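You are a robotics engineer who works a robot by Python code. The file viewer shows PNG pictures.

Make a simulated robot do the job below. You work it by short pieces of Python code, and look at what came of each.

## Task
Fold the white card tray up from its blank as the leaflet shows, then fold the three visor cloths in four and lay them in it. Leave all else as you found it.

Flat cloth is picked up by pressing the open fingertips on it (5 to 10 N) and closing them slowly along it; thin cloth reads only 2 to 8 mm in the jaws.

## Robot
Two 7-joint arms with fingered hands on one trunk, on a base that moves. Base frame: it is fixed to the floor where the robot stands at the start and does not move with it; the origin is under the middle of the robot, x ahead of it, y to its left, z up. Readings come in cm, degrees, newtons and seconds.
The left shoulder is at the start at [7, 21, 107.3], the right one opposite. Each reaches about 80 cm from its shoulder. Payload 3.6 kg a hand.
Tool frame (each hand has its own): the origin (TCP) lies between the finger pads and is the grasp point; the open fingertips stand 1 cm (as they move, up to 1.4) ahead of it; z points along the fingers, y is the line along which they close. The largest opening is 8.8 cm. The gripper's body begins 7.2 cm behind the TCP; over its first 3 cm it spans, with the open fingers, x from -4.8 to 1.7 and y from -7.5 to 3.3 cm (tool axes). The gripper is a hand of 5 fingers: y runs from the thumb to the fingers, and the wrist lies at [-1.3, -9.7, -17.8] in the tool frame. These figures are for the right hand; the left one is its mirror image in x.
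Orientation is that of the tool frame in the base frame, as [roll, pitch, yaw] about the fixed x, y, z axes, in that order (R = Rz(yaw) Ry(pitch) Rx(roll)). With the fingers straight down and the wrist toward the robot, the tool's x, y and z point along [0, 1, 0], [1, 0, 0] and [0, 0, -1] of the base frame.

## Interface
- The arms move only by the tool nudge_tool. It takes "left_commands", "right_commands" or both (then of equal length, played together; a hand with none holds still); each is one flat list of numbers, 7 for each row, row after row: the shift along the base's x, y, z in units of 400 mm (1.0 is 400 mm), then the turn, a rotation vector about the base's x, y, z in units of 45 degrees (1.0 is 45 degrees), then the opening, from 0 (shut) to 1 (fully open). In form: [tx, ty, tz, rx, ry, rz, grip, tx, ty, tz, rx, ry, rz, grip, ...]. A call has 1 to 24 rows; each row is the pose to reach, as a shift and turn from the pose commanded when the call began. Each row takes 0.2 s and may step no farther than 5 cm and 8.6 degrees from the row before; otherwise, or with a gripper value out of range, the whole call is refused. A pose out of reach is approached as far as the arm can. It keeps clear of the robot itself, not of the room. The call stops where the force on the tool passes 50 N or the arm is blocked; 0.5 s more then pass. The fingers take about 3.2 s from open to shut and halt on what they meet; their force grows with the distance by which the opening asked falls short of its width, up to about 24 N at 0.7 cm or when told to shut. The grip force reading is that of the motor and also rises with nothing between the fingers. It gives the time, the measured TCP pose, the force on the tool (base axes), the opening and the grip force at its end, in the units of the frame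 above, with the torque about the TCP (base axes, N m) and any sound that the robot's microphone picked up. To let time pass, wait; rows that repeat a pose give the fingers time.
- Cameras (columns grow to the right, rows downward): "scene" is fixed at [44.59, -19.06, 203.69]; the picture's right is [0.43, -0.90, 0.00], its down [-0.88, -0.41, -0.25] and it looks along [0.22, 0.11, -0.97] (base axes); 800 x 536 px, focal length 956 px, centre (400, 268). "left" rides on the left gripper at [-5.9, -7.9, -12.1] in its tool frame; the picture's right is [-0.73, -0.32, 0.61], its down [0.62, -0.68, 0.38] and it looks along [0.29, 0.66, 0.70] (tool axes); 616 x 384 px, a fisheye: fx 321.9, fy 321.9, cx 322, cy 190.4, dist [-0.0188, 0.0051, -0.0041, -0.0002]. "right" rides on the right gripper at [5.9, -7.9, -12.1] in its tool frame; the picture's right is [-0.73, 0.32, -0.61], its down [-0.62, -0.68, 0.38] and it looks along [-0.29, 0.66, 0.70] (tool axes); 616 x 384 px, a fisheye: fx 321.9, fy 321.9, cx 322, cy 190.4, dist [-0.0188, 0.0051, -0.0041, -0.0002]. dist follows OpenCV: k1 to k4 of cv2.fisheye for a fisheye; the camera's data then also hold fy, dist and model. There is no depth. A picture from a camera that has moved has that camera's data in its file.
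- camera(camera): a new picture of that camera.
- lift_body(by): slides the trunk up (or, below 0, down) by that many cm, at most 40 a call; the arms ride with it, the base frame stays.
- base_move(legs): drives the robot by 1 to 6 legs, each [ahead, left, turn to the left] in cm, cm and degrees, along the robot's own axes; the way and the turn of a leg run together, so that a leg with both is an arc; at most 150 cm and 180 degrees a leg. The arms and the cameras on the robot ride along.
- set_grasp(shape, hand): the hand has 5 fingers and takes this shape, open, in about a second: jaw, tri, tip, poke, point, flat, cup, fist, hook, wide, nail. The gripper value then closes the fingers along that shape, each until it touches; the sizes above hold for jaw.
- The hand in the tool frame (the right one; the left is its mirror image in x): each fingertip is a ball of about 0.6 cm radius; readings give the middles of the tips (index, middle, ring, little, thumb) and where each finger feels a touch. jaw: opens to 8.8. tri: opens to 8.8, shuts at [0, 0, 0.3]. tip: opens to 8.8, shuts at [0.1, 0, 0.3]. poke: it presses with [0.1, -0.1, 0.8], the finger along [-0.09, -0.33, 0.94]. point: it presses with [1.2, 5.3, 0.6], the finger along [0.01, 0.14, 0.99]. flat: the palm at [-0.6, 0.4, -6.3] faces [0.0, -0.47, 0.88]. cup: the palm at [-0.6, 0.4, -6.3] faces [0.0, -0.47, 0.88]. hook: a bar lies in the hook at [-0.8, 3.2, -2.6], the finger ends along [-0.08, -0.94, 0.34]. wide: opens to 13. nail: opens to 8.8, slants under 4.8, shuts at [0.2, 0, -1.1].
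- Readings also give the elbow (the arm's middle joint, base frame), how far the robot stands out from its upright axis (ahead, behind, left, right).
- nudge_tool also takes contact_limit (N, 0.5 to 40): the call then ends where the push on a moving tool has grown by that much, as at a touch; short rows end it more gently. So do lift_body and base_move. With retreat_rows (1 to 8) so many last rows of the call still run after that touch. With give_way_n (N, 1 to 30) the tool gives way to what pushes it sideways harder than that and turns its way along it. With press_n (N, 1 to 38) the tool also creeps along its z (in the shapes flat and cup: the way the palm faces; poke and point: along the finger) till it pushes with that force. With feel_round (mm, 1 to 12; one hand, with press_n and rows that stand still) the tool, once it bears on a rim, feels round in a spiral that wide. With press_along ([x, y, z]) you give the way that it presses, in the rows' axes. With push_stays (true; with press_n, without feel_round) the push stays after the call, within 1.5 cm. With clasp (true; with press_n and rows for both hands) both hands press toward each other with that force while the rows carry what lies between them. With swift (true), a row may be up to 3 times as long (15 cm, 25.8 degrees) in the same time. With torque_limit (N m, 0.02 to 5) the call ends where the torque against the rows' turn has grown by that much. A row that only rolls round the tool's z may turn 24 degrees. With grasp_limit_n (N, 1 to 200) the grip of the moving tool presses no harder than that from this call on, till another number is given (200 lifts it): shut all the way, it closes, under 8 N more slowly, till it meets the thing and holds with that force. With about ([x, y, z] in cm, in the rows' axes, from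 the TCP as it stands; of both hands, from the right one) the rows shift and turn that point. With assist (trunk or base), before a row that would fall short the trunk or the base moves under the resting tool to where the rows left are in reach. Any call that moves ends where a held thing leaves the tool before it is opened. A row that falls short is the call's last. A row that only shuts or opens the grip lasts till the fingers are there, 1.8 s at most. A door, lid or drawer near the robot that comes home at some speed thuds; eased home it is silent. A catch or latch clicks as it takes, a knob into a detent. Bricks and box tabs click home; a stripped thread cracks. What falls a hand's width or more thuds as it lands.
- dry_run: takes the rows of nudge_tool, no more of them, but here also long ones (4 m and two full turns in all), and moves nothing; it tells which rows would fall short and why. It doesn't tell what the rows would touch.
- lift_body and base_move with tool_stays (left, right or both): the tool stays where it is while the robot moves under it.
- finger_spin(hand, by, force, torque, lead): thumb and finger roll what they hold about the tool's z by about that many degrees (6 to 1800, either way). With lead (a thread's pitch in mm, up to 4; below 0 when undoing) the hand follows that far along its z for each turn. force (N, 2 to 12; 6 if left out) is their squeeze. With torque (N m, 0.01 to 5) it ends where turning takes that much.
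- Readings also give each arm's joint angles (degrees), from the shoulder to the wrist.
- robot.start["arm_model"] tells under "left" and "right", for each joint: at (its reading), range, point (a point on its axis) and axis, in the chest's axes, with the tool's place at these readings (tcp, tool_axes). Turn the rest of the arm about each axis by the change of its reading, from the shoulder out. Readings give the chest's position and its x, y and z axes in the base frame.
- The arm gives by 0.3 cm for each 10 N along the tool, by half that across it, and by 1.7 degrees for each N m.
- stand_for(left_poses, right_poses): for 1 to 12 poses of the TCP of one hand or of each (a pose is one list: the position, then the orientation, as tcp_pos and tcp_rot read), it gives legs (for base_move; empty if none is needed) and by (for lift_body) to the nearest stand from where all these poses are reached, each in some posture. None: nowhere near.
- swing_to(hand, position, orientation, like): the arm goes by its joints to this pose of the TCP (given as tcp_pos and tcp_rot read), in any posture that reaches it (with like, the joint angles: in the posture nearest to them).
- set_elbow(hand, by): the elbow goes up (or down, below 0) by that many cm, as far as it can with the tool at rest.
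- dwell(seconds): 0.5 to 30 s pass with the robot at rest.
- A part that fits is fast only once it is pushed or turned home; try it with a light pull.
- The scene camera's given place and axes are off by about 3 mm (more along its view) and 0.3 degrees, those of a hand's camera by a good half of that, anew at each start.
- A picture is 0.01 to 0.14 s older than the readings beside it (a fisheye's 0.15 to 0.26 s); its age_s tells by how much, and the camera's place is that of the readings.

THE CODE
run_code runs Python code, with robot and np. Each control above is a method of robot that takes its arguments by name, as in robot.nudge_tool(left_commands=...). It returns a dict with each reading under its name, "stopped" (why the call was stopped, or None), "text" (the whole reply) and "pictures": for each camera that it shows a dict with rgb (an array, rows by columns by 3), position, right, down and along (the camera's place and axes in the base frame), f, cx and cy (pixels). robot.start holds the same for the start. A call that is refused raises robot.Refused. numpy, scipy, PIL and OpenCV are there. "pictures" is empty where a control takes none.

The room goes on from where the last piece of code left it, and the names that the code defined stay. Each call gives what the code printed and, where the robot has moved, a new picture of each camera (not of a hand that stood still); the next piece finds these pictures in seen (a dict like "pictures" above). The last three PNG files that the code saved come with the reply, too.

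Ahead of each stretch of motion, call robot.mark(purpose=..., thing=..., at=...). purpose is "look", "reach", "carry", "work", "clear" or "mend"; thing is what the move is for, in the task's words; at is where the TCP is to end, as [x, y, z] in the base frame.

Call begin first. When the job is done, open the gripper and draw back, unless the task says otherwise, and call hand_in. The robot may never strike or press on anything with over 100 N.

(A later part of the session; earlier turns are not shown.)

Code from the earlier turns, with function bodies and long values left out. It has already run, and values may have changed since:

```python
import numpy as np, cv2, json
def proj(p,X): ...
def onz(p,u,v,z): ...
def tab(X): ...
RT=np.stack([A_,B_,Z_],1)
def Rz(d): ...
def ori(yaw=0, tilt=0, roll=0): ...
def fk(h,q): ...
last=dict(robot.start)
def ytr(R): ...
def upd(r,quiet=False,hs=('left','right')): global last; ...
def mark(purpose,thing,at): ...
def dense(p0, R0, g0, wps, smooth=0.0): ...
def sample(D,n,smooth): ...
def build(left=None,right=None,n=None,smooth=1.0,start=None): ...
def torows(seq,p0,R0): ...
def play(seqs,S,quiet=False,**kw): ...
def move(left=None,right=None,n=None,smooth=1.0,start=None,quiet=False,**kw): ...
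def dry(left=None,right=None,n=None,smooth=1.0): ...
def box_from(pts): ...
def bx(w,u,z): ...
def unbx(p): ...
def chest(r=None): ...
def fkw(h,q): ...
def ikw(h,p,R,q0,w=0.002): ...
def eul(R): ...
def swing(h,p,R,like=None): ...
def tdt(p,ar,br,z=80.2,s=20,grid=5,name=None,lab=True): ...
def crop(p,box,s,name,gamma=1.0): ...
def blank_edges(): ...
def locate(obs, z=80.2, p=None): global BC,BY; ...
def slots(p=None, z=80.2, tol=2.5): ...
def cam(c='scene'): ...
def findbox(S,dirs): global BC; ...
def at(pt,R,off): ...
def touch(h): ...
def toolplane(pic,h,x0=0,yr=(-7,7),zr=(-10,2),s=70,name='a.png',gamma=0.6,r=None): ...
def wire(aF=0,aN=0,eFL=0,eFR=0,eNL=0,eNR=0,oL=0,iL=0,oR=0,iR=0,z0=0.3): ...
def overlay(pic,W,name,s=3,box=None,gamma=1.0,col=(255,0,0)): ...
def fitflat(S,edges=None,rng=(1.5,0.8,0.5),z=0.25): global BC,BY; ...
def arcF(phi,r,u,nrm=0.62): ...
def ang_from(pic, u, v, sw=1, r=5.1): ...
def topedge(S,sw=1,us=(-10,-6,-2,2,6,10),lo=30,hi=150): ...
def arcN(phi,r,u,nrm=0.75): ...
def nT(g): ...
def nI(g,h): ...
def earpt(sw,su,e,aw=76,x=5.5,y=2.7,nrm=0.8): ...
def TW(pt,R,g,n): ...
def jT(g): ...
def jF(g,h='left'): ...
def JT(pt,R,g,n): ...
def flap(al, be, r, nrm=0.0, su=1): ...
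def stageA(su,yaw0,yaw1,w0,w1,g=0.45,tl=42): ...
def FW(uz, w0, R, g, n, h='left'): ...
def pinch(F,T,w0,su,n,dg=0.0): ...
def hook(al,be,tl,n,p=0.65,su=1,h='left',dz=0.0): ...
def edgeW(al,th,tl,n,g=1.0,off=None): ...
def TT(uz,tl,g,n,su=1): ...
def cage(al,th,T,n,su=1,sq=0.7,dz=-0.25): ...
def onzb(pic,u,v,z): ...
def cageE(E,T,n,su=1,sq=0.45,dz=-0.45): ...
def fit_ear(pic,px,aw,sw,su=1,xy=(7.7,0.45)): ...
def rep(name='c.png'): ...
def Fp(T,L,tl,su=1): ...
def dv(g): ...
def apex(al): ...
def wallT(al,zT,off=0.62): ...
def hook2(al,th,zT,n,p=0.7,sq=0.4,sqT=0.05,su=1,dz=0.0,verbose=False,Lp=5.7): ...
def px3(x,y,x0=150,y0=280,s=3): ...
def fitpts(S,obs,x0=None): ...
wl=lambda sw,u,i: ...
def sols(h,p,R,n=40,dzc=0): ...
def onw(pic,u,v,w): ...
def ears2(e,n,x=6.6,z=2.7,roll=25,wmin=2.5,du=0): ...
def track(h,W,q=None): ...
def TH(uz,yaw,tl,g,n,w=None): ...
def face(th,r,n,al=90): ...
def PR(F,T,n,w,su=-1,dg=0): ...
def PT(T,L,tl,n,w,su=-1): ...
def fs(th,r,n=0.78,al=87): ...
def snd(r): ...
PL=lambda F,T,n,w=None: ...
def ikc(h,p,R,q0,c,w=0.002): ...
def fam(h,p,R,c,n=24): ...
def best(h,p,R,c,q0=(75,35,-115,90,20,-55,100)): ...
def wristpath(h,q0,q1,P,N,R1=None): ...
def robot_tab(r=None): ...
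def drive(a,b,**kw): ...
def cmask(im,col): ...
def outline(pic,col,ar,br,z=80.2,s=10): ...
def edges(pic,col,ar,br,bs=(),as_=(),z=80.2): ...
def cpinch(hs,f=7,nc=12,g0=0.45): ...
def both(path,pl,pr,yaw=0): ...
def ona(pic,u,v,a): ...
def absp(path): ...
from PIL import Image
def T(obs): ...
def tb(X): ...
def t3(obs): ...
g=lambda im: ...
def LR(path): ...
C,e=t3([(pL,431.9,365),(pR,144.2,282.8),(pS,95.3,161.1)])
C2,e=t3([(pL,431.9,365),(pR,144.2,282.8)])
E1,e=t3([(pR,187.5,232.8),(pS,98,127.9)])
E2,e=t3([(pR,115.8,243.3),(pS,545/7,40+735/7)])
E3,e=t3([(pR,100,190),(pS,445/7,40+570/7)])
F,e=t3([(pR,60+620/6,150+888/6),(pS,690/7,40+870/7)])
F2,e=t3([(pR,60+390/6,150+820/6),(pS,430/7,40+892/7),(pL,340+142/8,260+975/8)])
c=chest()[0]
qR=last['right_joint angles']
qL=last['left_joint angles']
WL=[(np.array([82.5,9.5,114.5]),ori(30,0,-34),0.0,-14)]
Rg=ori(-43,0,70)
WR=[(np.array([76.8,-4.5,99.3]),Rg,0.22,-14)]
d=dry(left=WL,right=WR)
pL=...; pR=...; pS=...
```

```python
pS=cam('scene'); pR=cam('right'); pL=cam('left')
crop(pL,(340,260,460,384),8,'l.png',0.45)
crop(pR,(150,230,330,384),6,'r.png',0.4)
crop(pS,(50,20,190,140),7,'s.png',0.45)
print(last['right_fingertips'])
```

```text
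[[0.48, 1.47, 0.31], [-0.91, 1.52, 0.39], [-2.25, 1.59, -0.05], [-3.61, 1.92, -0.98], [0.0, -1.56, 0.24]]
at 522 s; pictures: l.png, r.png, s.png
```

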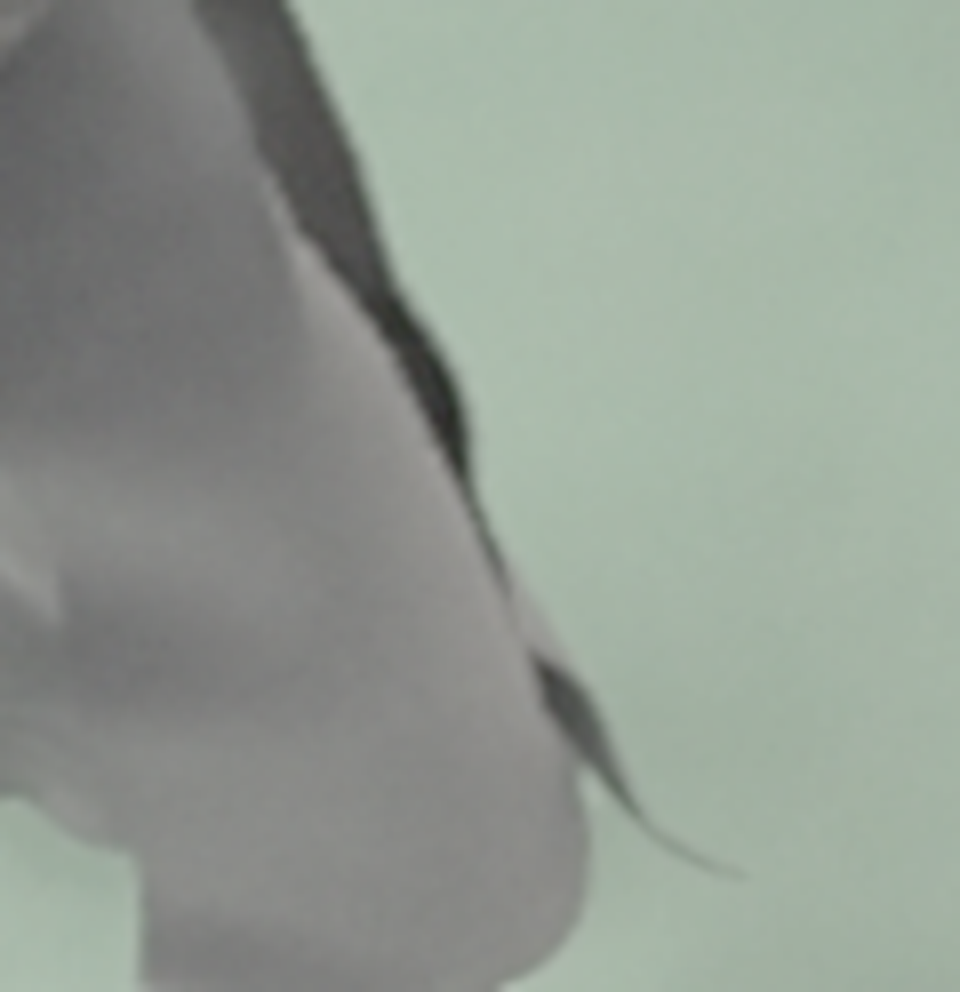

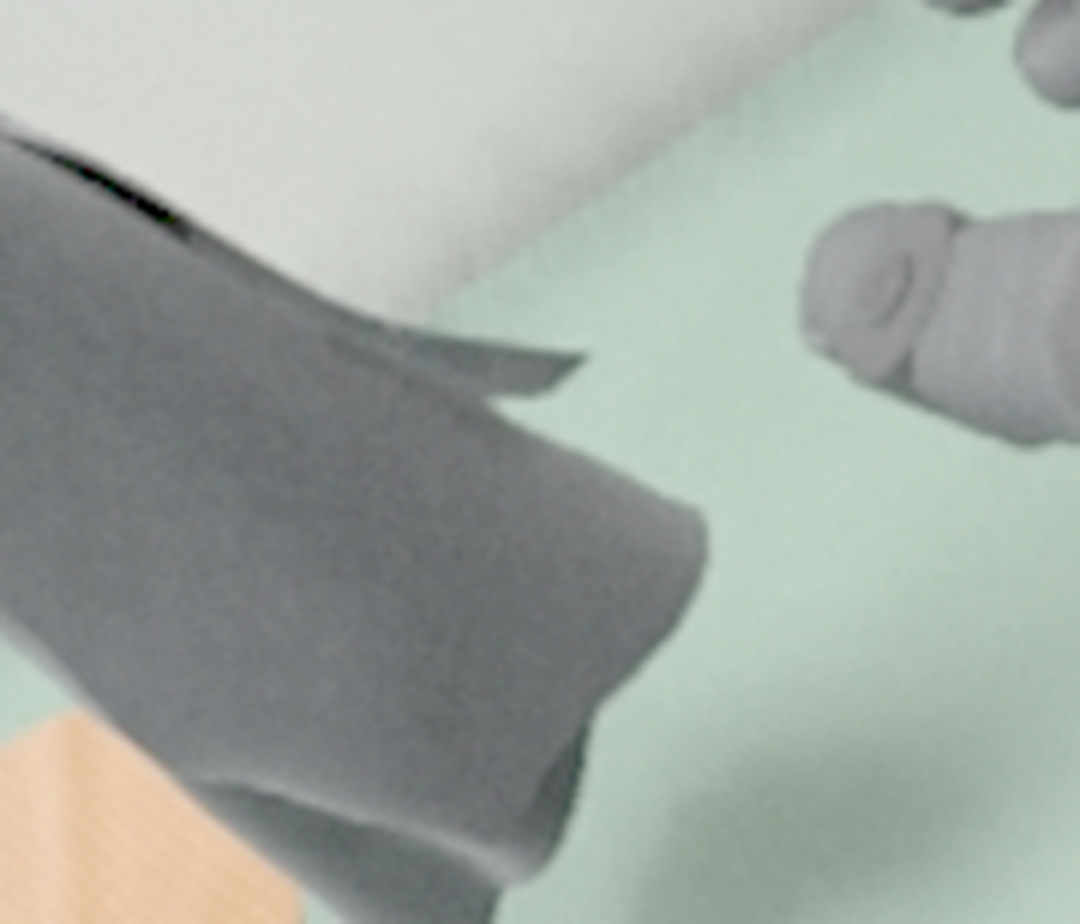

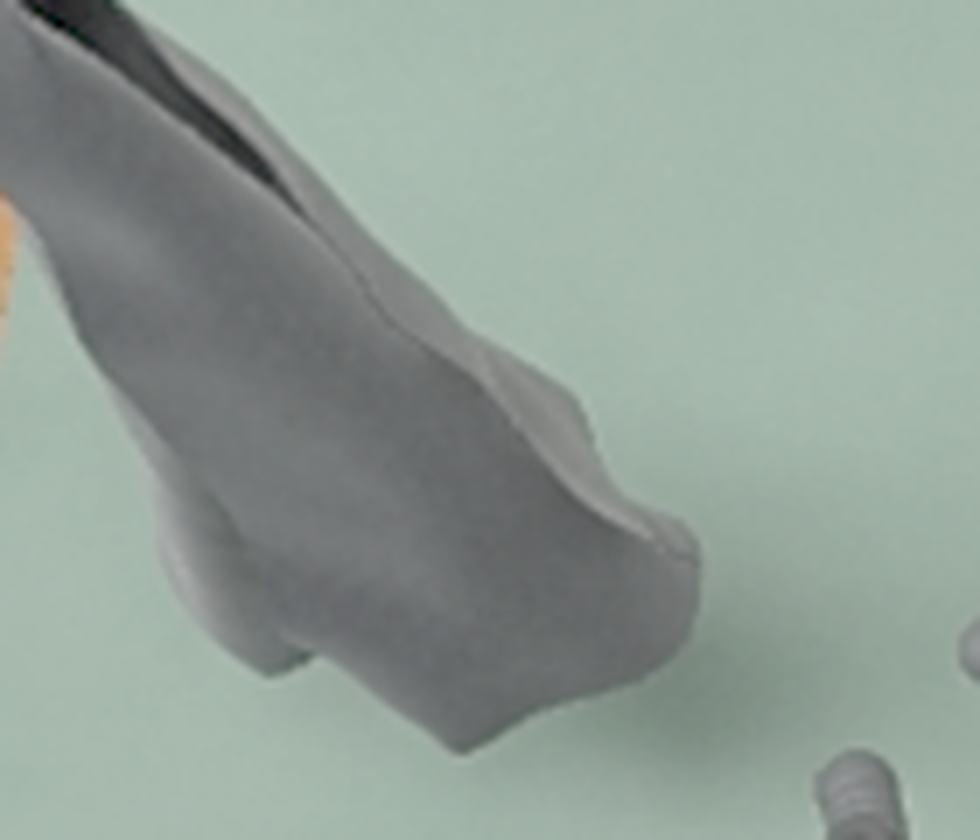

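```python
Cn,e=t3([(pL,434,369.8),(pR,248.7,288.7),(pS,149.3,100)]); print(Cn,e)
U1,e=t3([(pR,150+395/6,230+328/6),(pS,50+590/7,20+505/7)]); print('upper',U1,e)
U2,e=t3([(pR,150+200/6,230+238/6),(pS,50+480/7,20+380/7)]); print('upper2',U2,e)
Rz30=Rz(30.4)
lo=Rz30@(E1-C); up=Rz30@(E2-C); print('lo',lo,'up',up)
# left camera rays through the edge-on flap
for uv in [(434,369.8),(426,367),(420,362),(415,353)]:
    print(uv,[np.round(tab(onz(pL,*uv,z)),2).tolist() for z in (96,97.5)])
for uv in [(413.5,366),(412,356)]:
    print('flute',uv,[np.round(tab(onz(pL,*uv,z)),2).tolist() for z in (92,94,96)])
```

```text
[80.71  0.71 96.57] [0.04, 0.02, 0.05]
upper [80.97  2.19 98.1 ] [0.02, 0.02]
upper2 [82.46  3.84 99.59] [0.04, 0.04]
lo [ 3.8657631   3.31149146 -1.55      ] up [0.07908315 1.76231264 2.32      ]
(434, 369.8) [[80.78, 0.6, 96.0], [80.49, 0.91, 97.5]]
(426, 367) [[81.03, 1.43, 96.0], [80.73, 1.7, 97.5]]
(420, 362) [[81.51, 2.08, 96.0], [81.19, 2.32, 97.5]]
(415, 353) [[82.42, 2.66, 96.0], [82.06, 2.88, 97.5]]
flute (413.5, 366) [[81.86, 2.12, 92.0], [81.46, 2.4, 94.0], [81.06, 2.68, 96.0]]
flute (412, 356) [[83.02, 2.4, 92.0], [82.55, 2.67, 94.0], [82.09, 2.93, 96.0]]
at 522 s; pictures: none, as the robot has not moved
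```

```python
def dark(p,th): 
    im=p['rgb'].astype(float); return (im.max(2)<th)
mR=dark(pR,62); mL=dark(pL,78); mS=dark(pS,72)
gr=np.stack(np.meshgrid(np.arange(76,87,0.1),np.arange(-2,9,0.1),indexing='ij'),-1)
ims=[]
for z in (95,96,97,98,99):
    P=np.concatenate([gr,np.full(gr.shape[:2]+(1,),z)],-1)@RT.T
    ok=np.ones(gr.shape[:2],bool)
    for p,m in ((pR,mR),(pL,mL),(pS,mS)):
        uv=np.round(proj(p,P)).astype(int); u=np.clip(uv[...,0],0,m.shape[1]-1); v=np.clip(uv[...,1],0,m.shape[0]-1); ok&=m[v,u]
    im=np.where(ok[::-1,::-1,None],60,230).astype(np.uint8).repeat(3,2); im=cv2.resize(im,None,fx=3,fy=3,interpolation=cv2.INTER_NEAREST)
    for k in range(0,12): cv2.line(im,(0,k*30),(330,k*30),(200,200,0),1); cv2.line(im,(k*30,0),(k*30,330),(200,200,0),1); cv2.putText(im,str(87-k),(0,k*30-2),0,0.35,(255,0,0)); cv2.putText(im,str(9-k),(k*30+2,10),0,0.35,(255,0,0))
    cv2.putText(im,'z%d'%z,(280,320),0,0.5,(0,0,255)); ims.append(im)
ims.append(np.zeros_like(ims[0]))
Image.fromarray(np.vstack([np.hstack(ims[:3]),np.hstack(ims[3:])])).save('m.png')
```

```text
at 522 s; pictures: m.png
```

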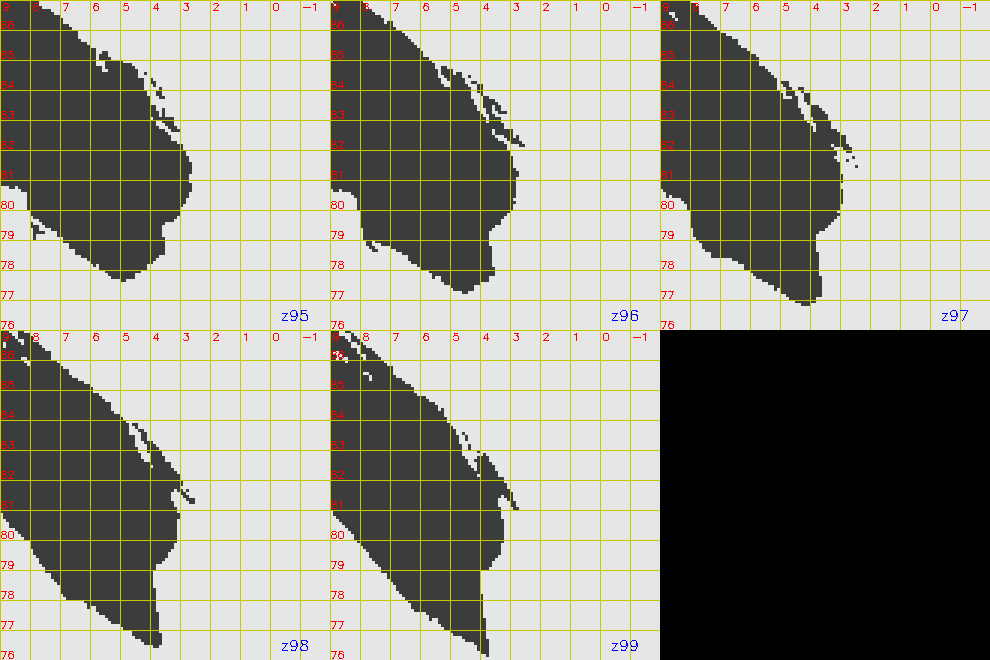

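```python
Rg=ori(-22,0,70); zg=Rg[:,2]; G=np.array([81.5,2.4,97.1])-0.3*zg
WR=[(G-3.5*zg,Rg,0.22,-5),(G,Rg,0.22,-5)]
d=dry(right=WR)
if d['text'].startswith('every'):
    r=move(right=WR)
    pS=cam('scene'); pR=cam('right'); pL=cam('left')
    crop(pL,(340,260,500,384),6,'l.png',0.45)
    crop(pR,(200,170,400,340),5,'r.png',0.4)
    crop(pS,(80,40,220,160),7,'s.png',0.45)
```

```text
10 rows: every row is in reach
right fingertips at the last pose, as now bent (base frame): [[77.0, 31.1, 97.5], [76.9, 30.7, 96.2], [77.0, 29.9, 95.0], [77.2, 28.5, 94.1], [73.8, 31.0, 97.0]]
t 524.5 stopped None | robot [21.41, 15.61, 20.5] chest z 122.22
  * right joints allow a turn about the tool's z of [170.0, -330.0]
  right [81.41  2.14 97.13] [-21.6  -0.2  70.1] F [-2.4 -2.7 -0.7] w 1.74 gf 0.0 elb [ 49. -34. 105.] q [41, 45, -67, 110, -9, -32, 146]
at 525 s; pictures: scene, right, l.png, r.png, s.png
```

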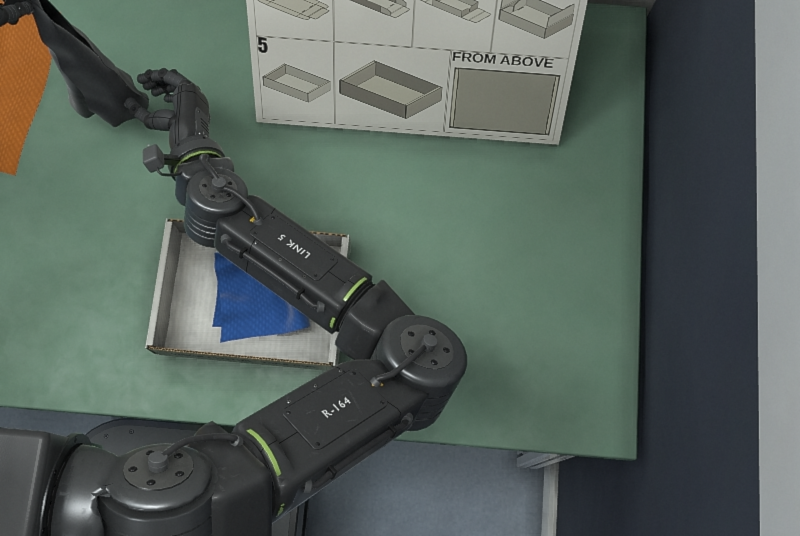

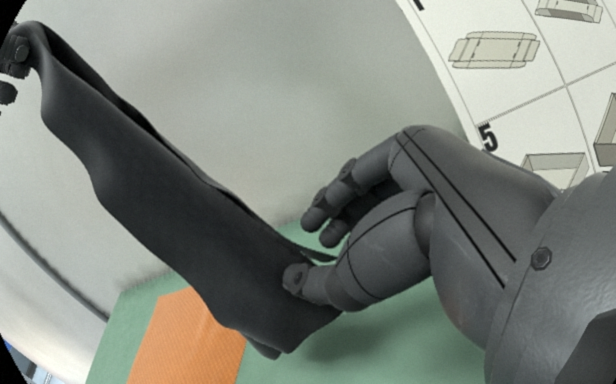

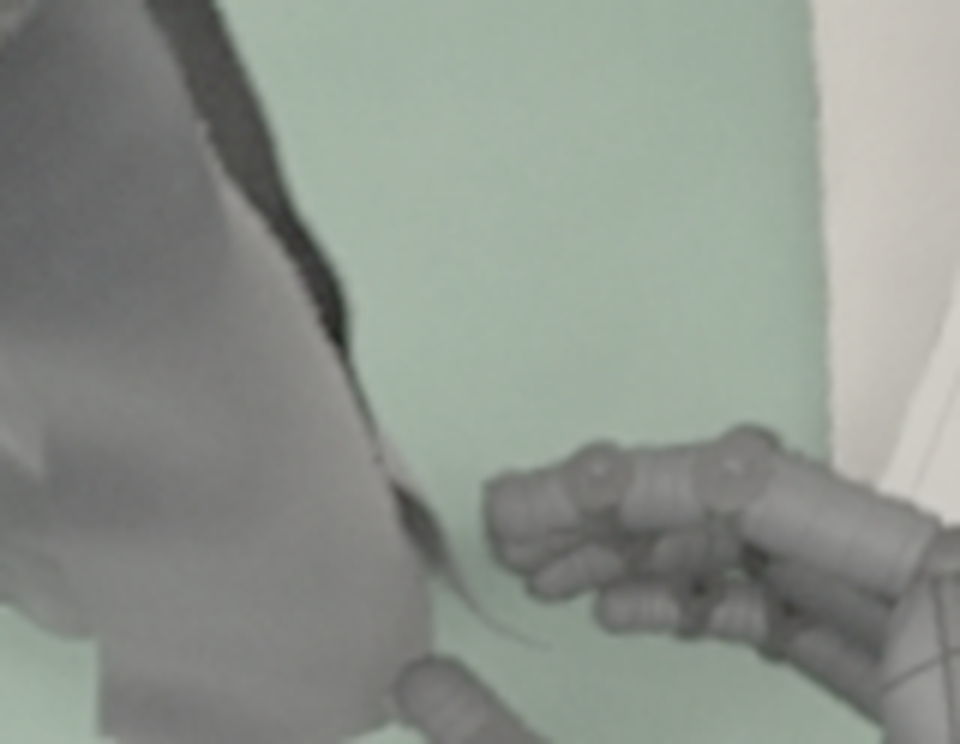

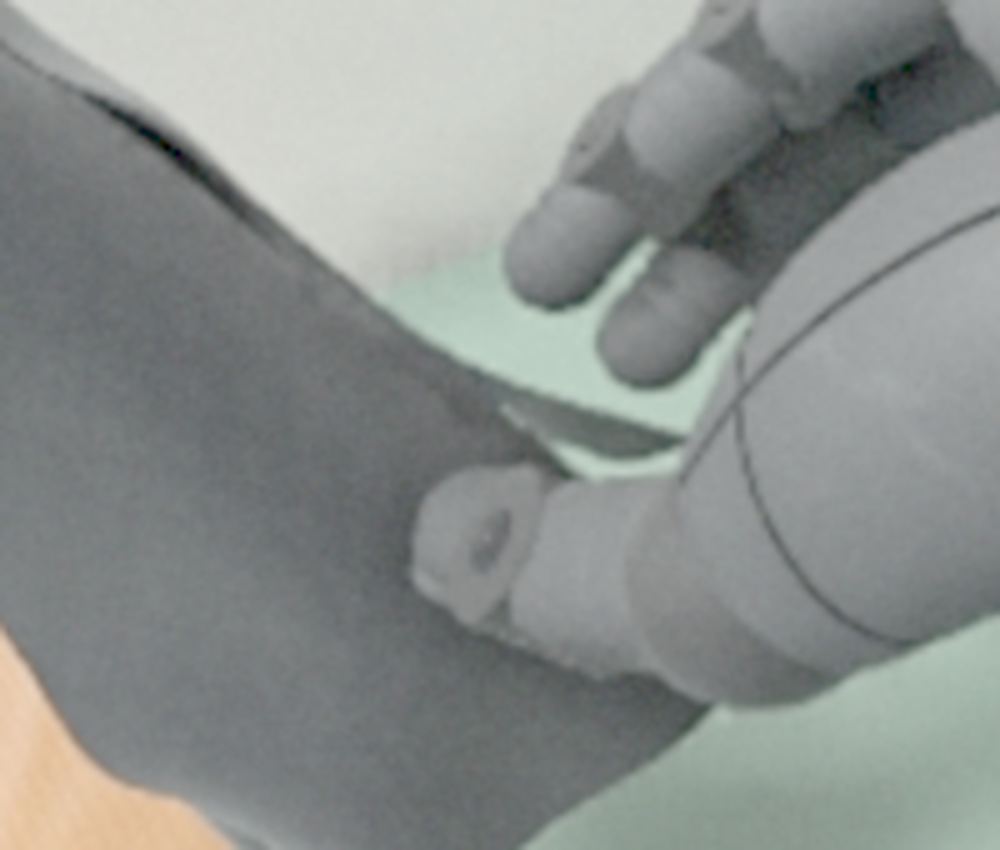

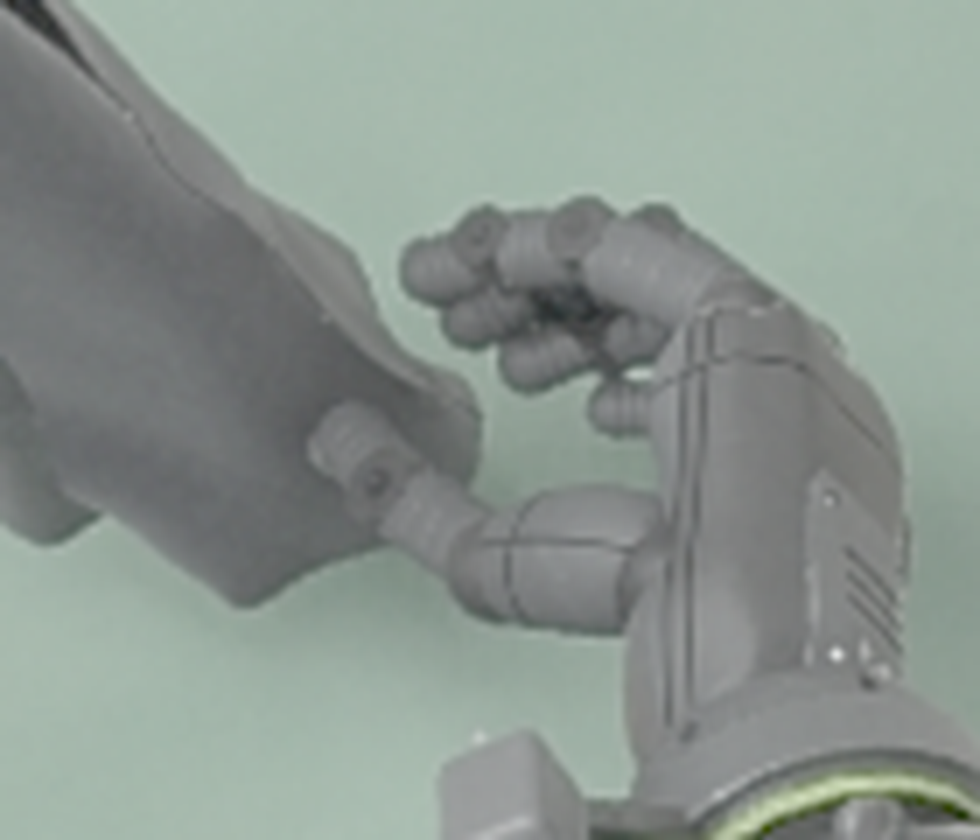

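```python
G2=G+0.3*zg
r=move(right=[(G2,Rg,0.0,-6),(G2,Rg,0.0,-3)],grasp_limit_n=12,smooth=0)
print(last['right_fingertips']); touch('right')
pS=cam('scene'); pR=cam('right'); pL=cam('left')
crop(pL,(340,260,500,384),6,'l.png',0.45)
crop(pR,(200,170,400,340),5,'r.png',0.4)
```

```text
t 526.8 stopped None | robot [21.41, 15.61, 20.5] chest z 122.28
  * left_mean force [1.21, -1.07, -1.51]
  * right_mean force [-1.58, -3.78, -0.87]
  * right joints allow a turn about the tool's z of [170.0, -330.0]
  right [81.44  2.41 97.11] [-22.2  -0.1  69.6] F [-3.  -3.1 -0.8] w 0.0 gf 11.8 elb [ 49. -34. 105.] q [42, 45, -68, 110, -10, -33, 146]
[[0.47, 0.13, 0.31], [-0.9, 0.07, 0.43], [-2.27, -0.18, 0.03], [-3.63, -0.06, -0.98], [-0.09, -0.46, 0.39]]
  no touch
at 528 s; pictures: scene, right, l.png, r.png
```

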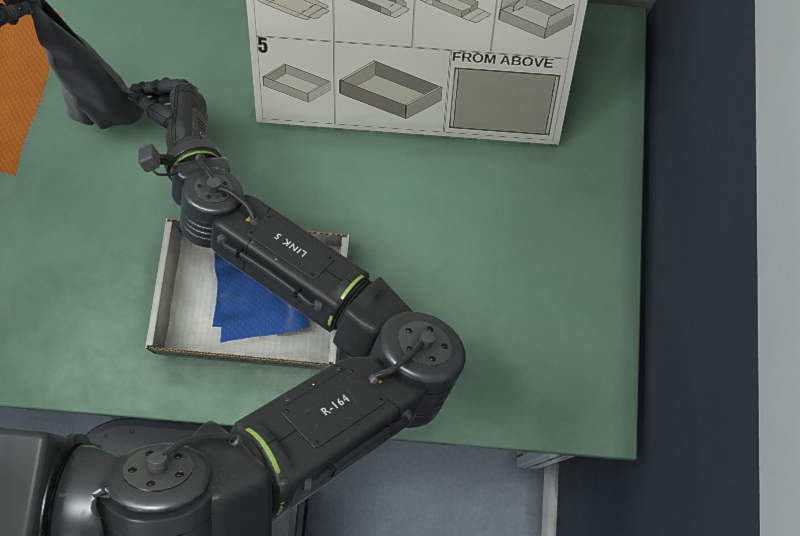

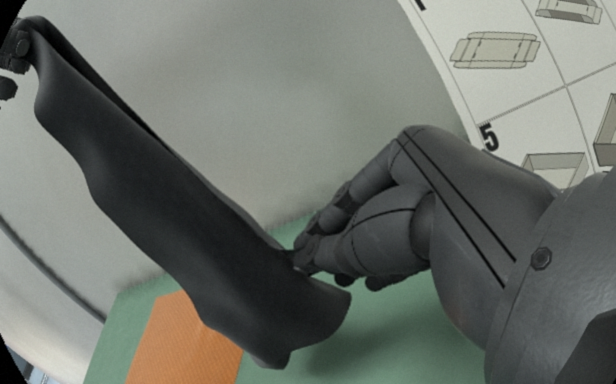

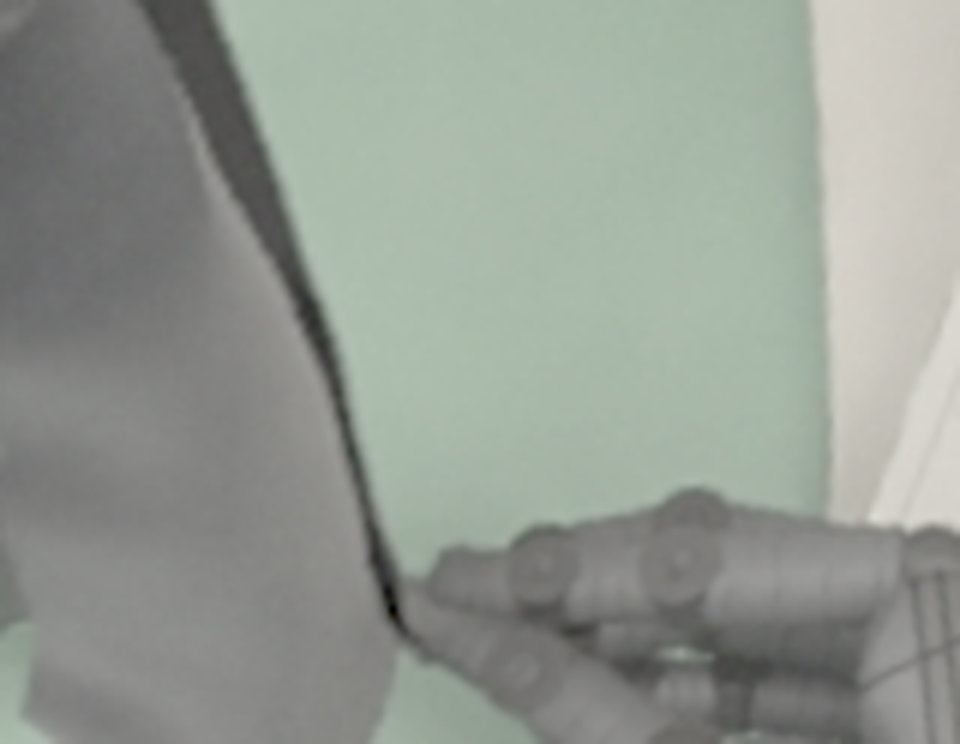

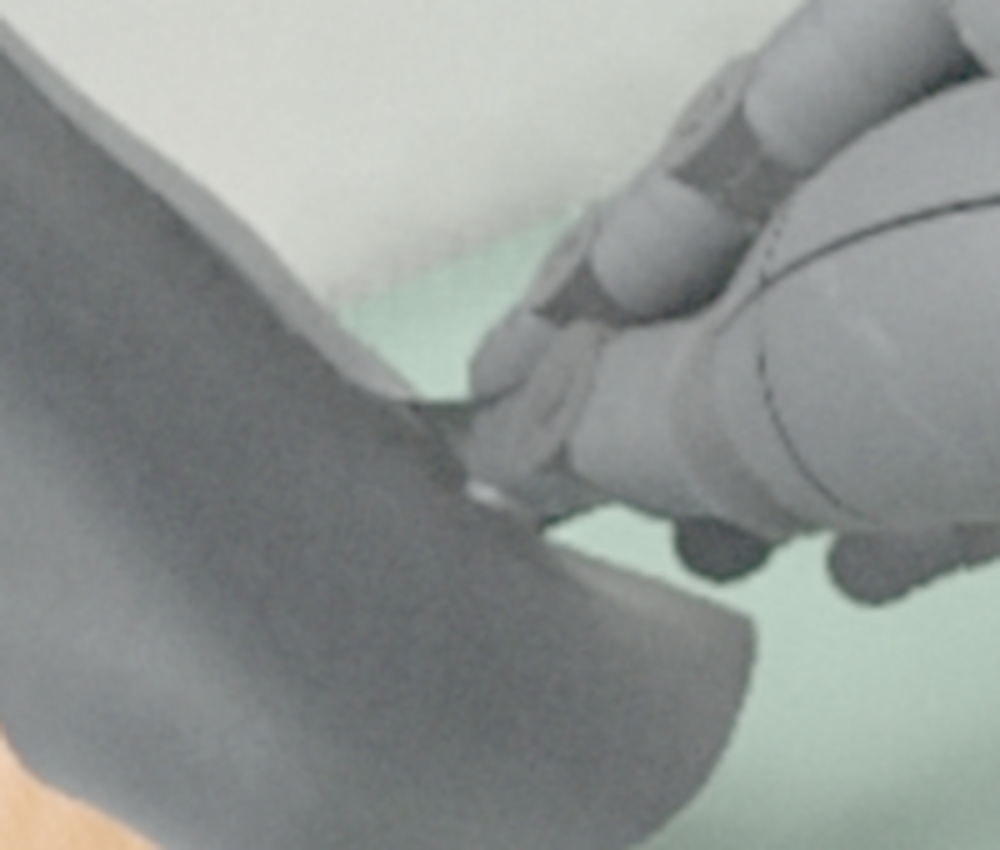

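```python
WR=[(np.array([80.3,-0.8,99.5]),ori(-18,0,62),0.0,-5)]
WL=[(np.array([82,11,113.3]),ori(25,0,-31),0.0,-5)]
d=dry(left=WL,right=WR)
if d['text'].startswith('every'):
    mark('mend','black visor cloth',(80,-3.3,107))
    r=move(left=WL,right=WR)
    print(last['right_fingertips'])
    pS=cam('scene'); pR=cam('right'); pL=cam('left')
    crop(pR,(150,140,400,360),4,'r.png',0.4)
    crop(pS,(0,0,240,170),4,'s.png',0.45)
```

```text
5 rows: every row is in reach
left fingertips at the last pose, as now bent (base frame): [[73.8, 39.1, 113.3], [72.7, 39.9, 112.7], [71.5, 40.6, 112.1], [70.6, 41.8, 112.3], [72.8, 39.1, 113.3]]
right fingertips at the last pose, as now bent (base frame): [[75.7, 28.0, 99.6], [75.6, 27.4, 98.4], [75.3, 26.5, 97.5], [75.6, 25.0, 96.8], [75.1, 27.7, 99.3]]
t 529.9 stopped None | robot [21.41, 15.61, 20.5] chest z 122.27
  * left joints allow a turn about the tool's z of [170.0, -100.0]
  * right joints allow a turn about the tool's z of [160.0, -340.0]
  left [ 81.97  10.94 113.27] [ 25.   -0.3 -31.1] F [ 0.6 -1.3 -1.1] w 0.19 gf 12.0 elb [ 57.  43. 133.] q [116, 33, -110, 112, 61, -62, 125]
  right [80.3  -0.81 99.53] [-17.9   0.   62.4] F [-2.7 -2.1 -1.4] w 0.0 gf 12.1 elb [ 49. -37. 111.] q [53, 54, -76, 116, 7, -32, 136]
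[[0.21, 0.1, 0.32], [-0.89, 0.0, 0.46], [-2.27, -0.18, 0.03], [-3.63, -0.06, -0.98], [-0.14, -0.38, 0.36]]
at 532 s; pictures: scene, right, left, r.png, s.png
```

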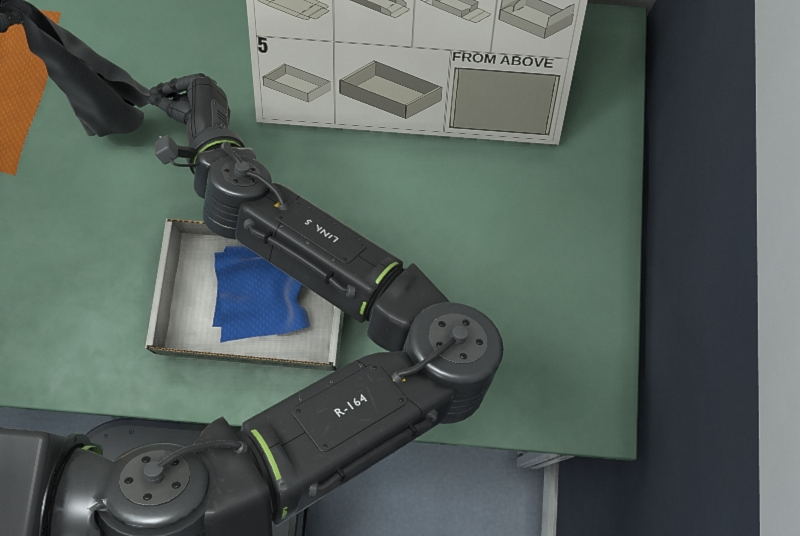

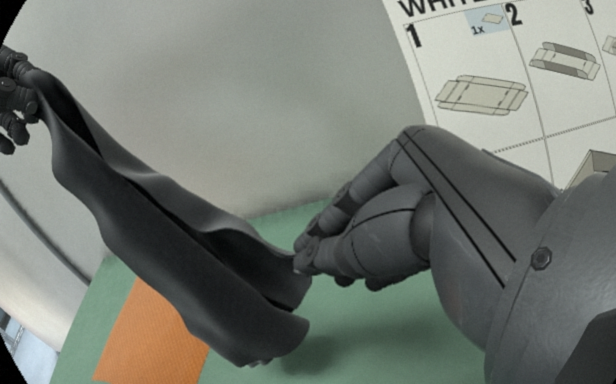

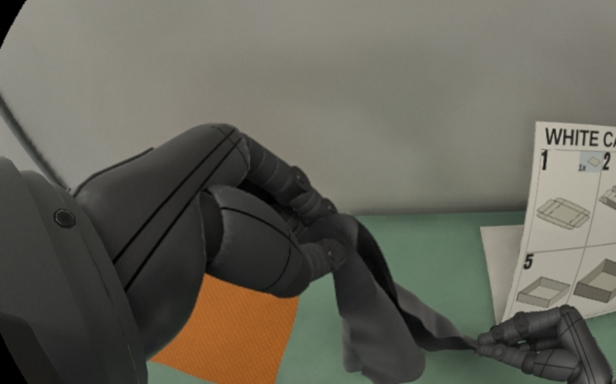

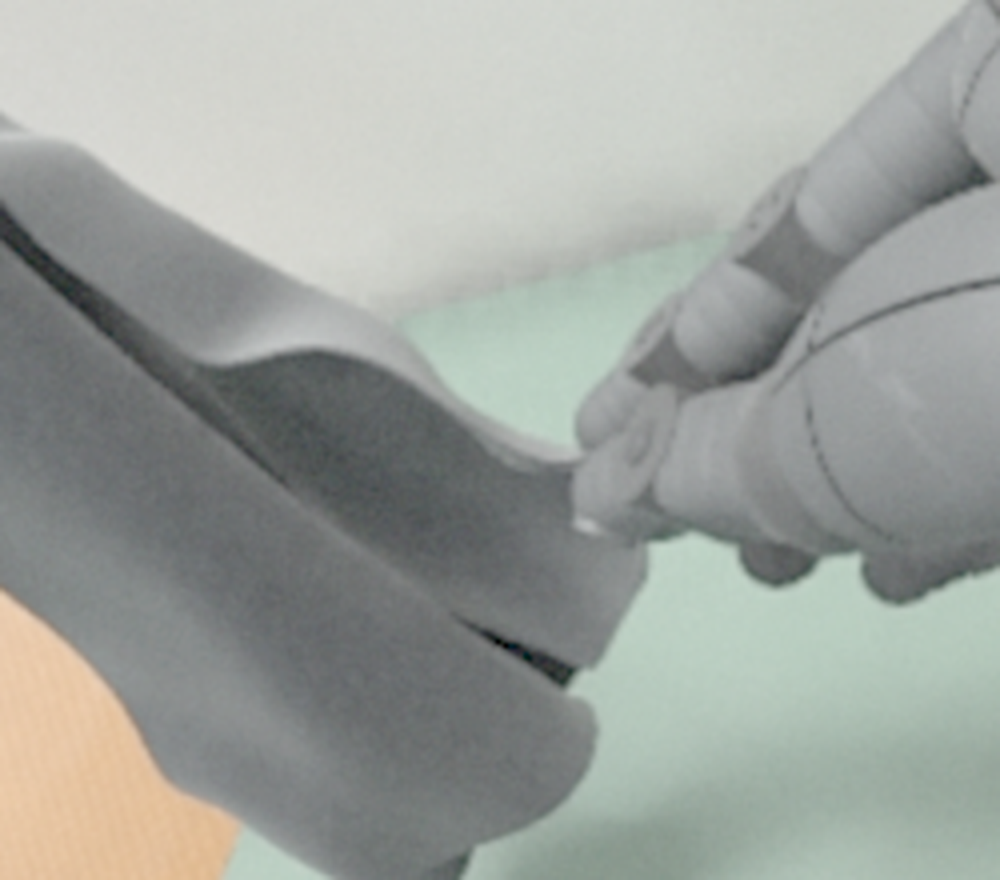

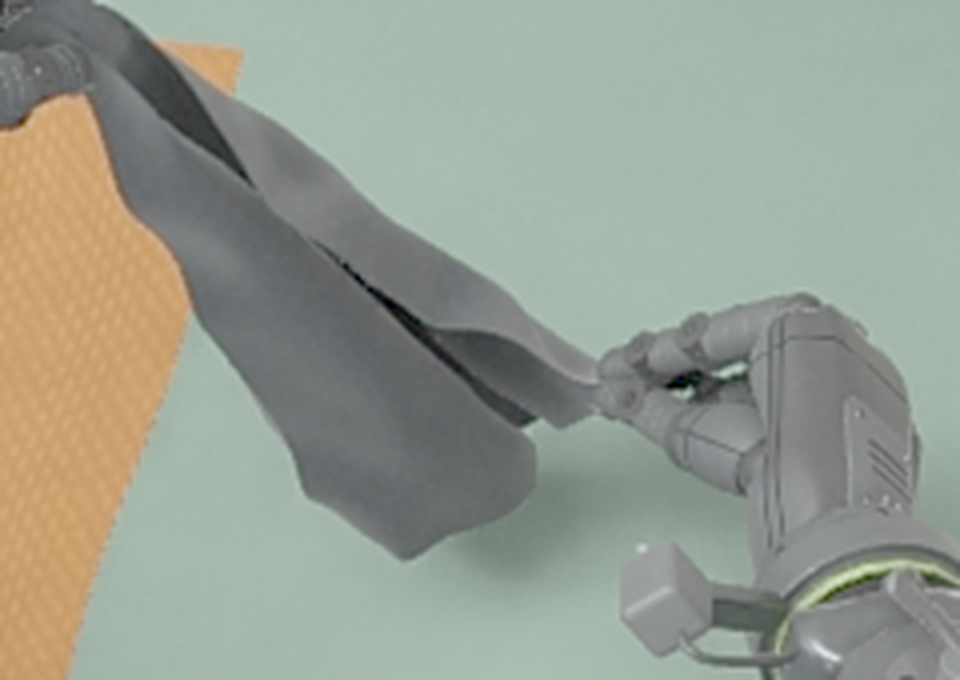

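```python
WR=[(np.array([80,-3.0,103.5]),ori(-10,-2,40),0.0,-6),(np.array([80,-3.2,107]),ori(0,-5,10),0.0,-8)]
WL=[(np.array([81,15,110.5]),ori(14,-2,-22),0.0,-6),(np.array([80,17.8,107]),ori(0,-5,-10),0.0,-8)]
d=dry(left=WL,right=WR)
if d['text'].startswith('every'):
    r=move(left=WL,right=WR)
    pS=cam('scene'); pR=cam('right'); pL=cam('left')
    Image.fromarray(g(np.vstack([pL['rgb'],pR['rgb']]))).resize((924,1152)).save('h.png')
```

```text
14 rows: every row is in reach
left fingertips at the last pose, as now bent (base frame): [[69.4, 44.5, 106.8], [68.7, 45.8, 106.6], [67.9, 47.0, 106.6], [67.6, 48.4, 107.4], [68.5, 44.8, 107.0]]
right fingertips at the last pose, as now bent (base frame): [[76.0, 25.6, 106.7], [76.3, 24.4, 106.4], [76.6, 23.0, 106.6], [77.4, 21.7, 107.3], [75.6, 24.9, 106.6]]
t 538.8 stopped None | robot [21.41, 15.61, 20.5] chest z 122.55
  * left joints allow a turn about the tool's z of [110.0, -90.0]
  * right joints allow a turn about the tool's z of [90.0, -110.0]
  left [ 80.01  17.86 106.99] [ -0.2  -4.9 -10.1] F [-0.4 -0.3 -0.8] w 0.19 gf 11.9 elb [ 56.  46. 132.] q [116, 40, -118, 109, 76, -54, 79]
  right [ 80.05  -3.12 106.98] [ 0.  -4.7  9.9] F [-0.1 -0.9 -0.9] w 0.0 gf 11.7 elb [ 57. -33. 126.] q [100, 43, -98, 109, 69, -67, 76]
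at 541 s; pictures: scene, right, left, h.png
```

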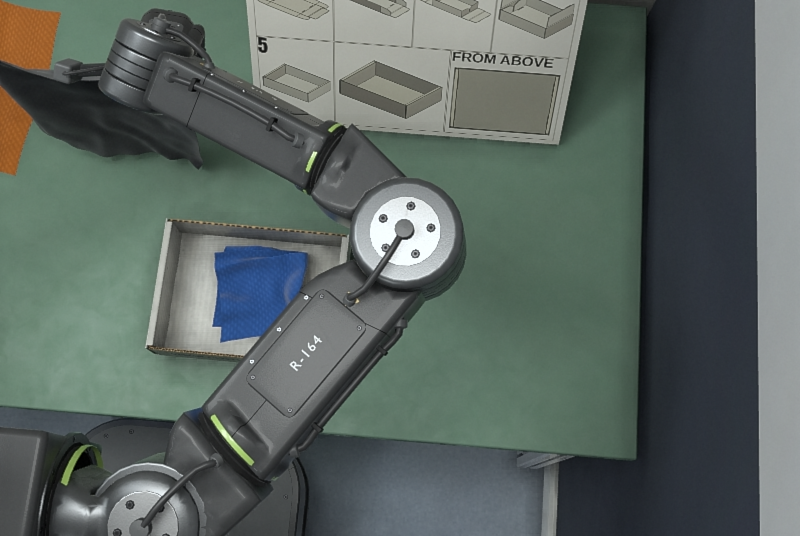

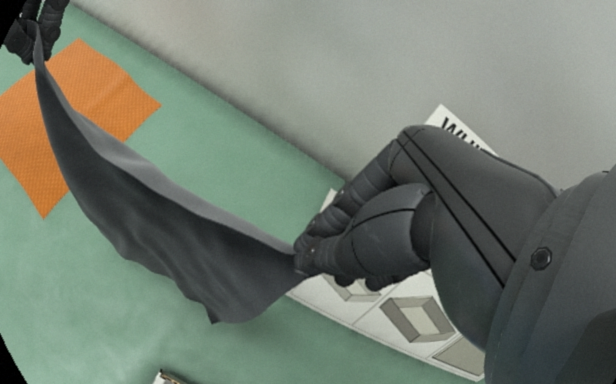

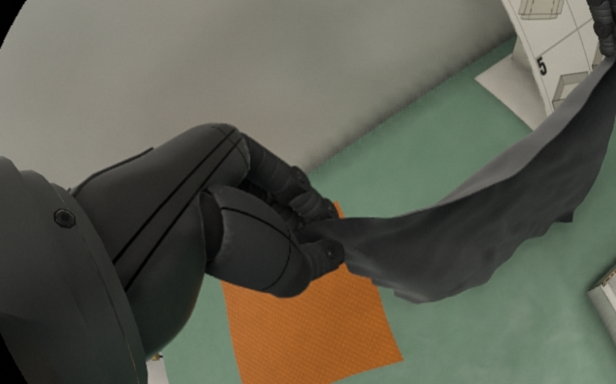

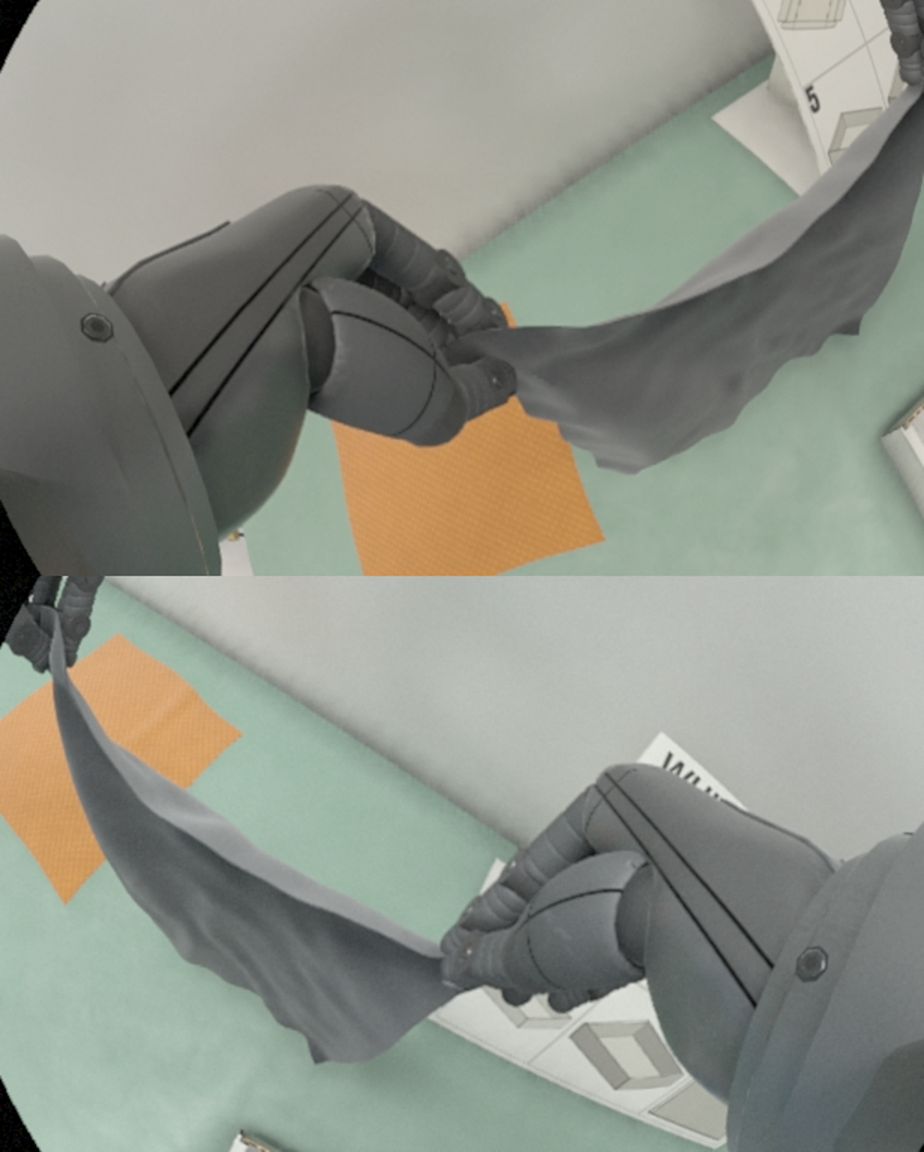

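```python
pS=cam('scene'); pR=cam('right'); pL=cam('left')
crop(pL,(320,120,616,330),4,'l.png',0.4)
crop(pR,(20,60,330,340),3,'r.png',0.4)
crop(pS,(0,40,240,190),5,'s.png',0.45)
print(last['left_fingertips'],last['right_fingertips'])
```

```text
[[-0.56, 0.67, 0.22], [0.86, 0.45, 0.16], [2.33, 0.13, 0.01], [3.48, 0.25, -1.03], [0.1, -0.15, -0.03]] [[0.21, 0.1, 0.32], [-0.89, 0.0, 0.46], [-2.27, -0.18, 0.03], [-3.63, -0.06, -0.98], [-0.14, -0.38, 0.36]]
at 545 s; pictures: l.png, r.png, s.png
```

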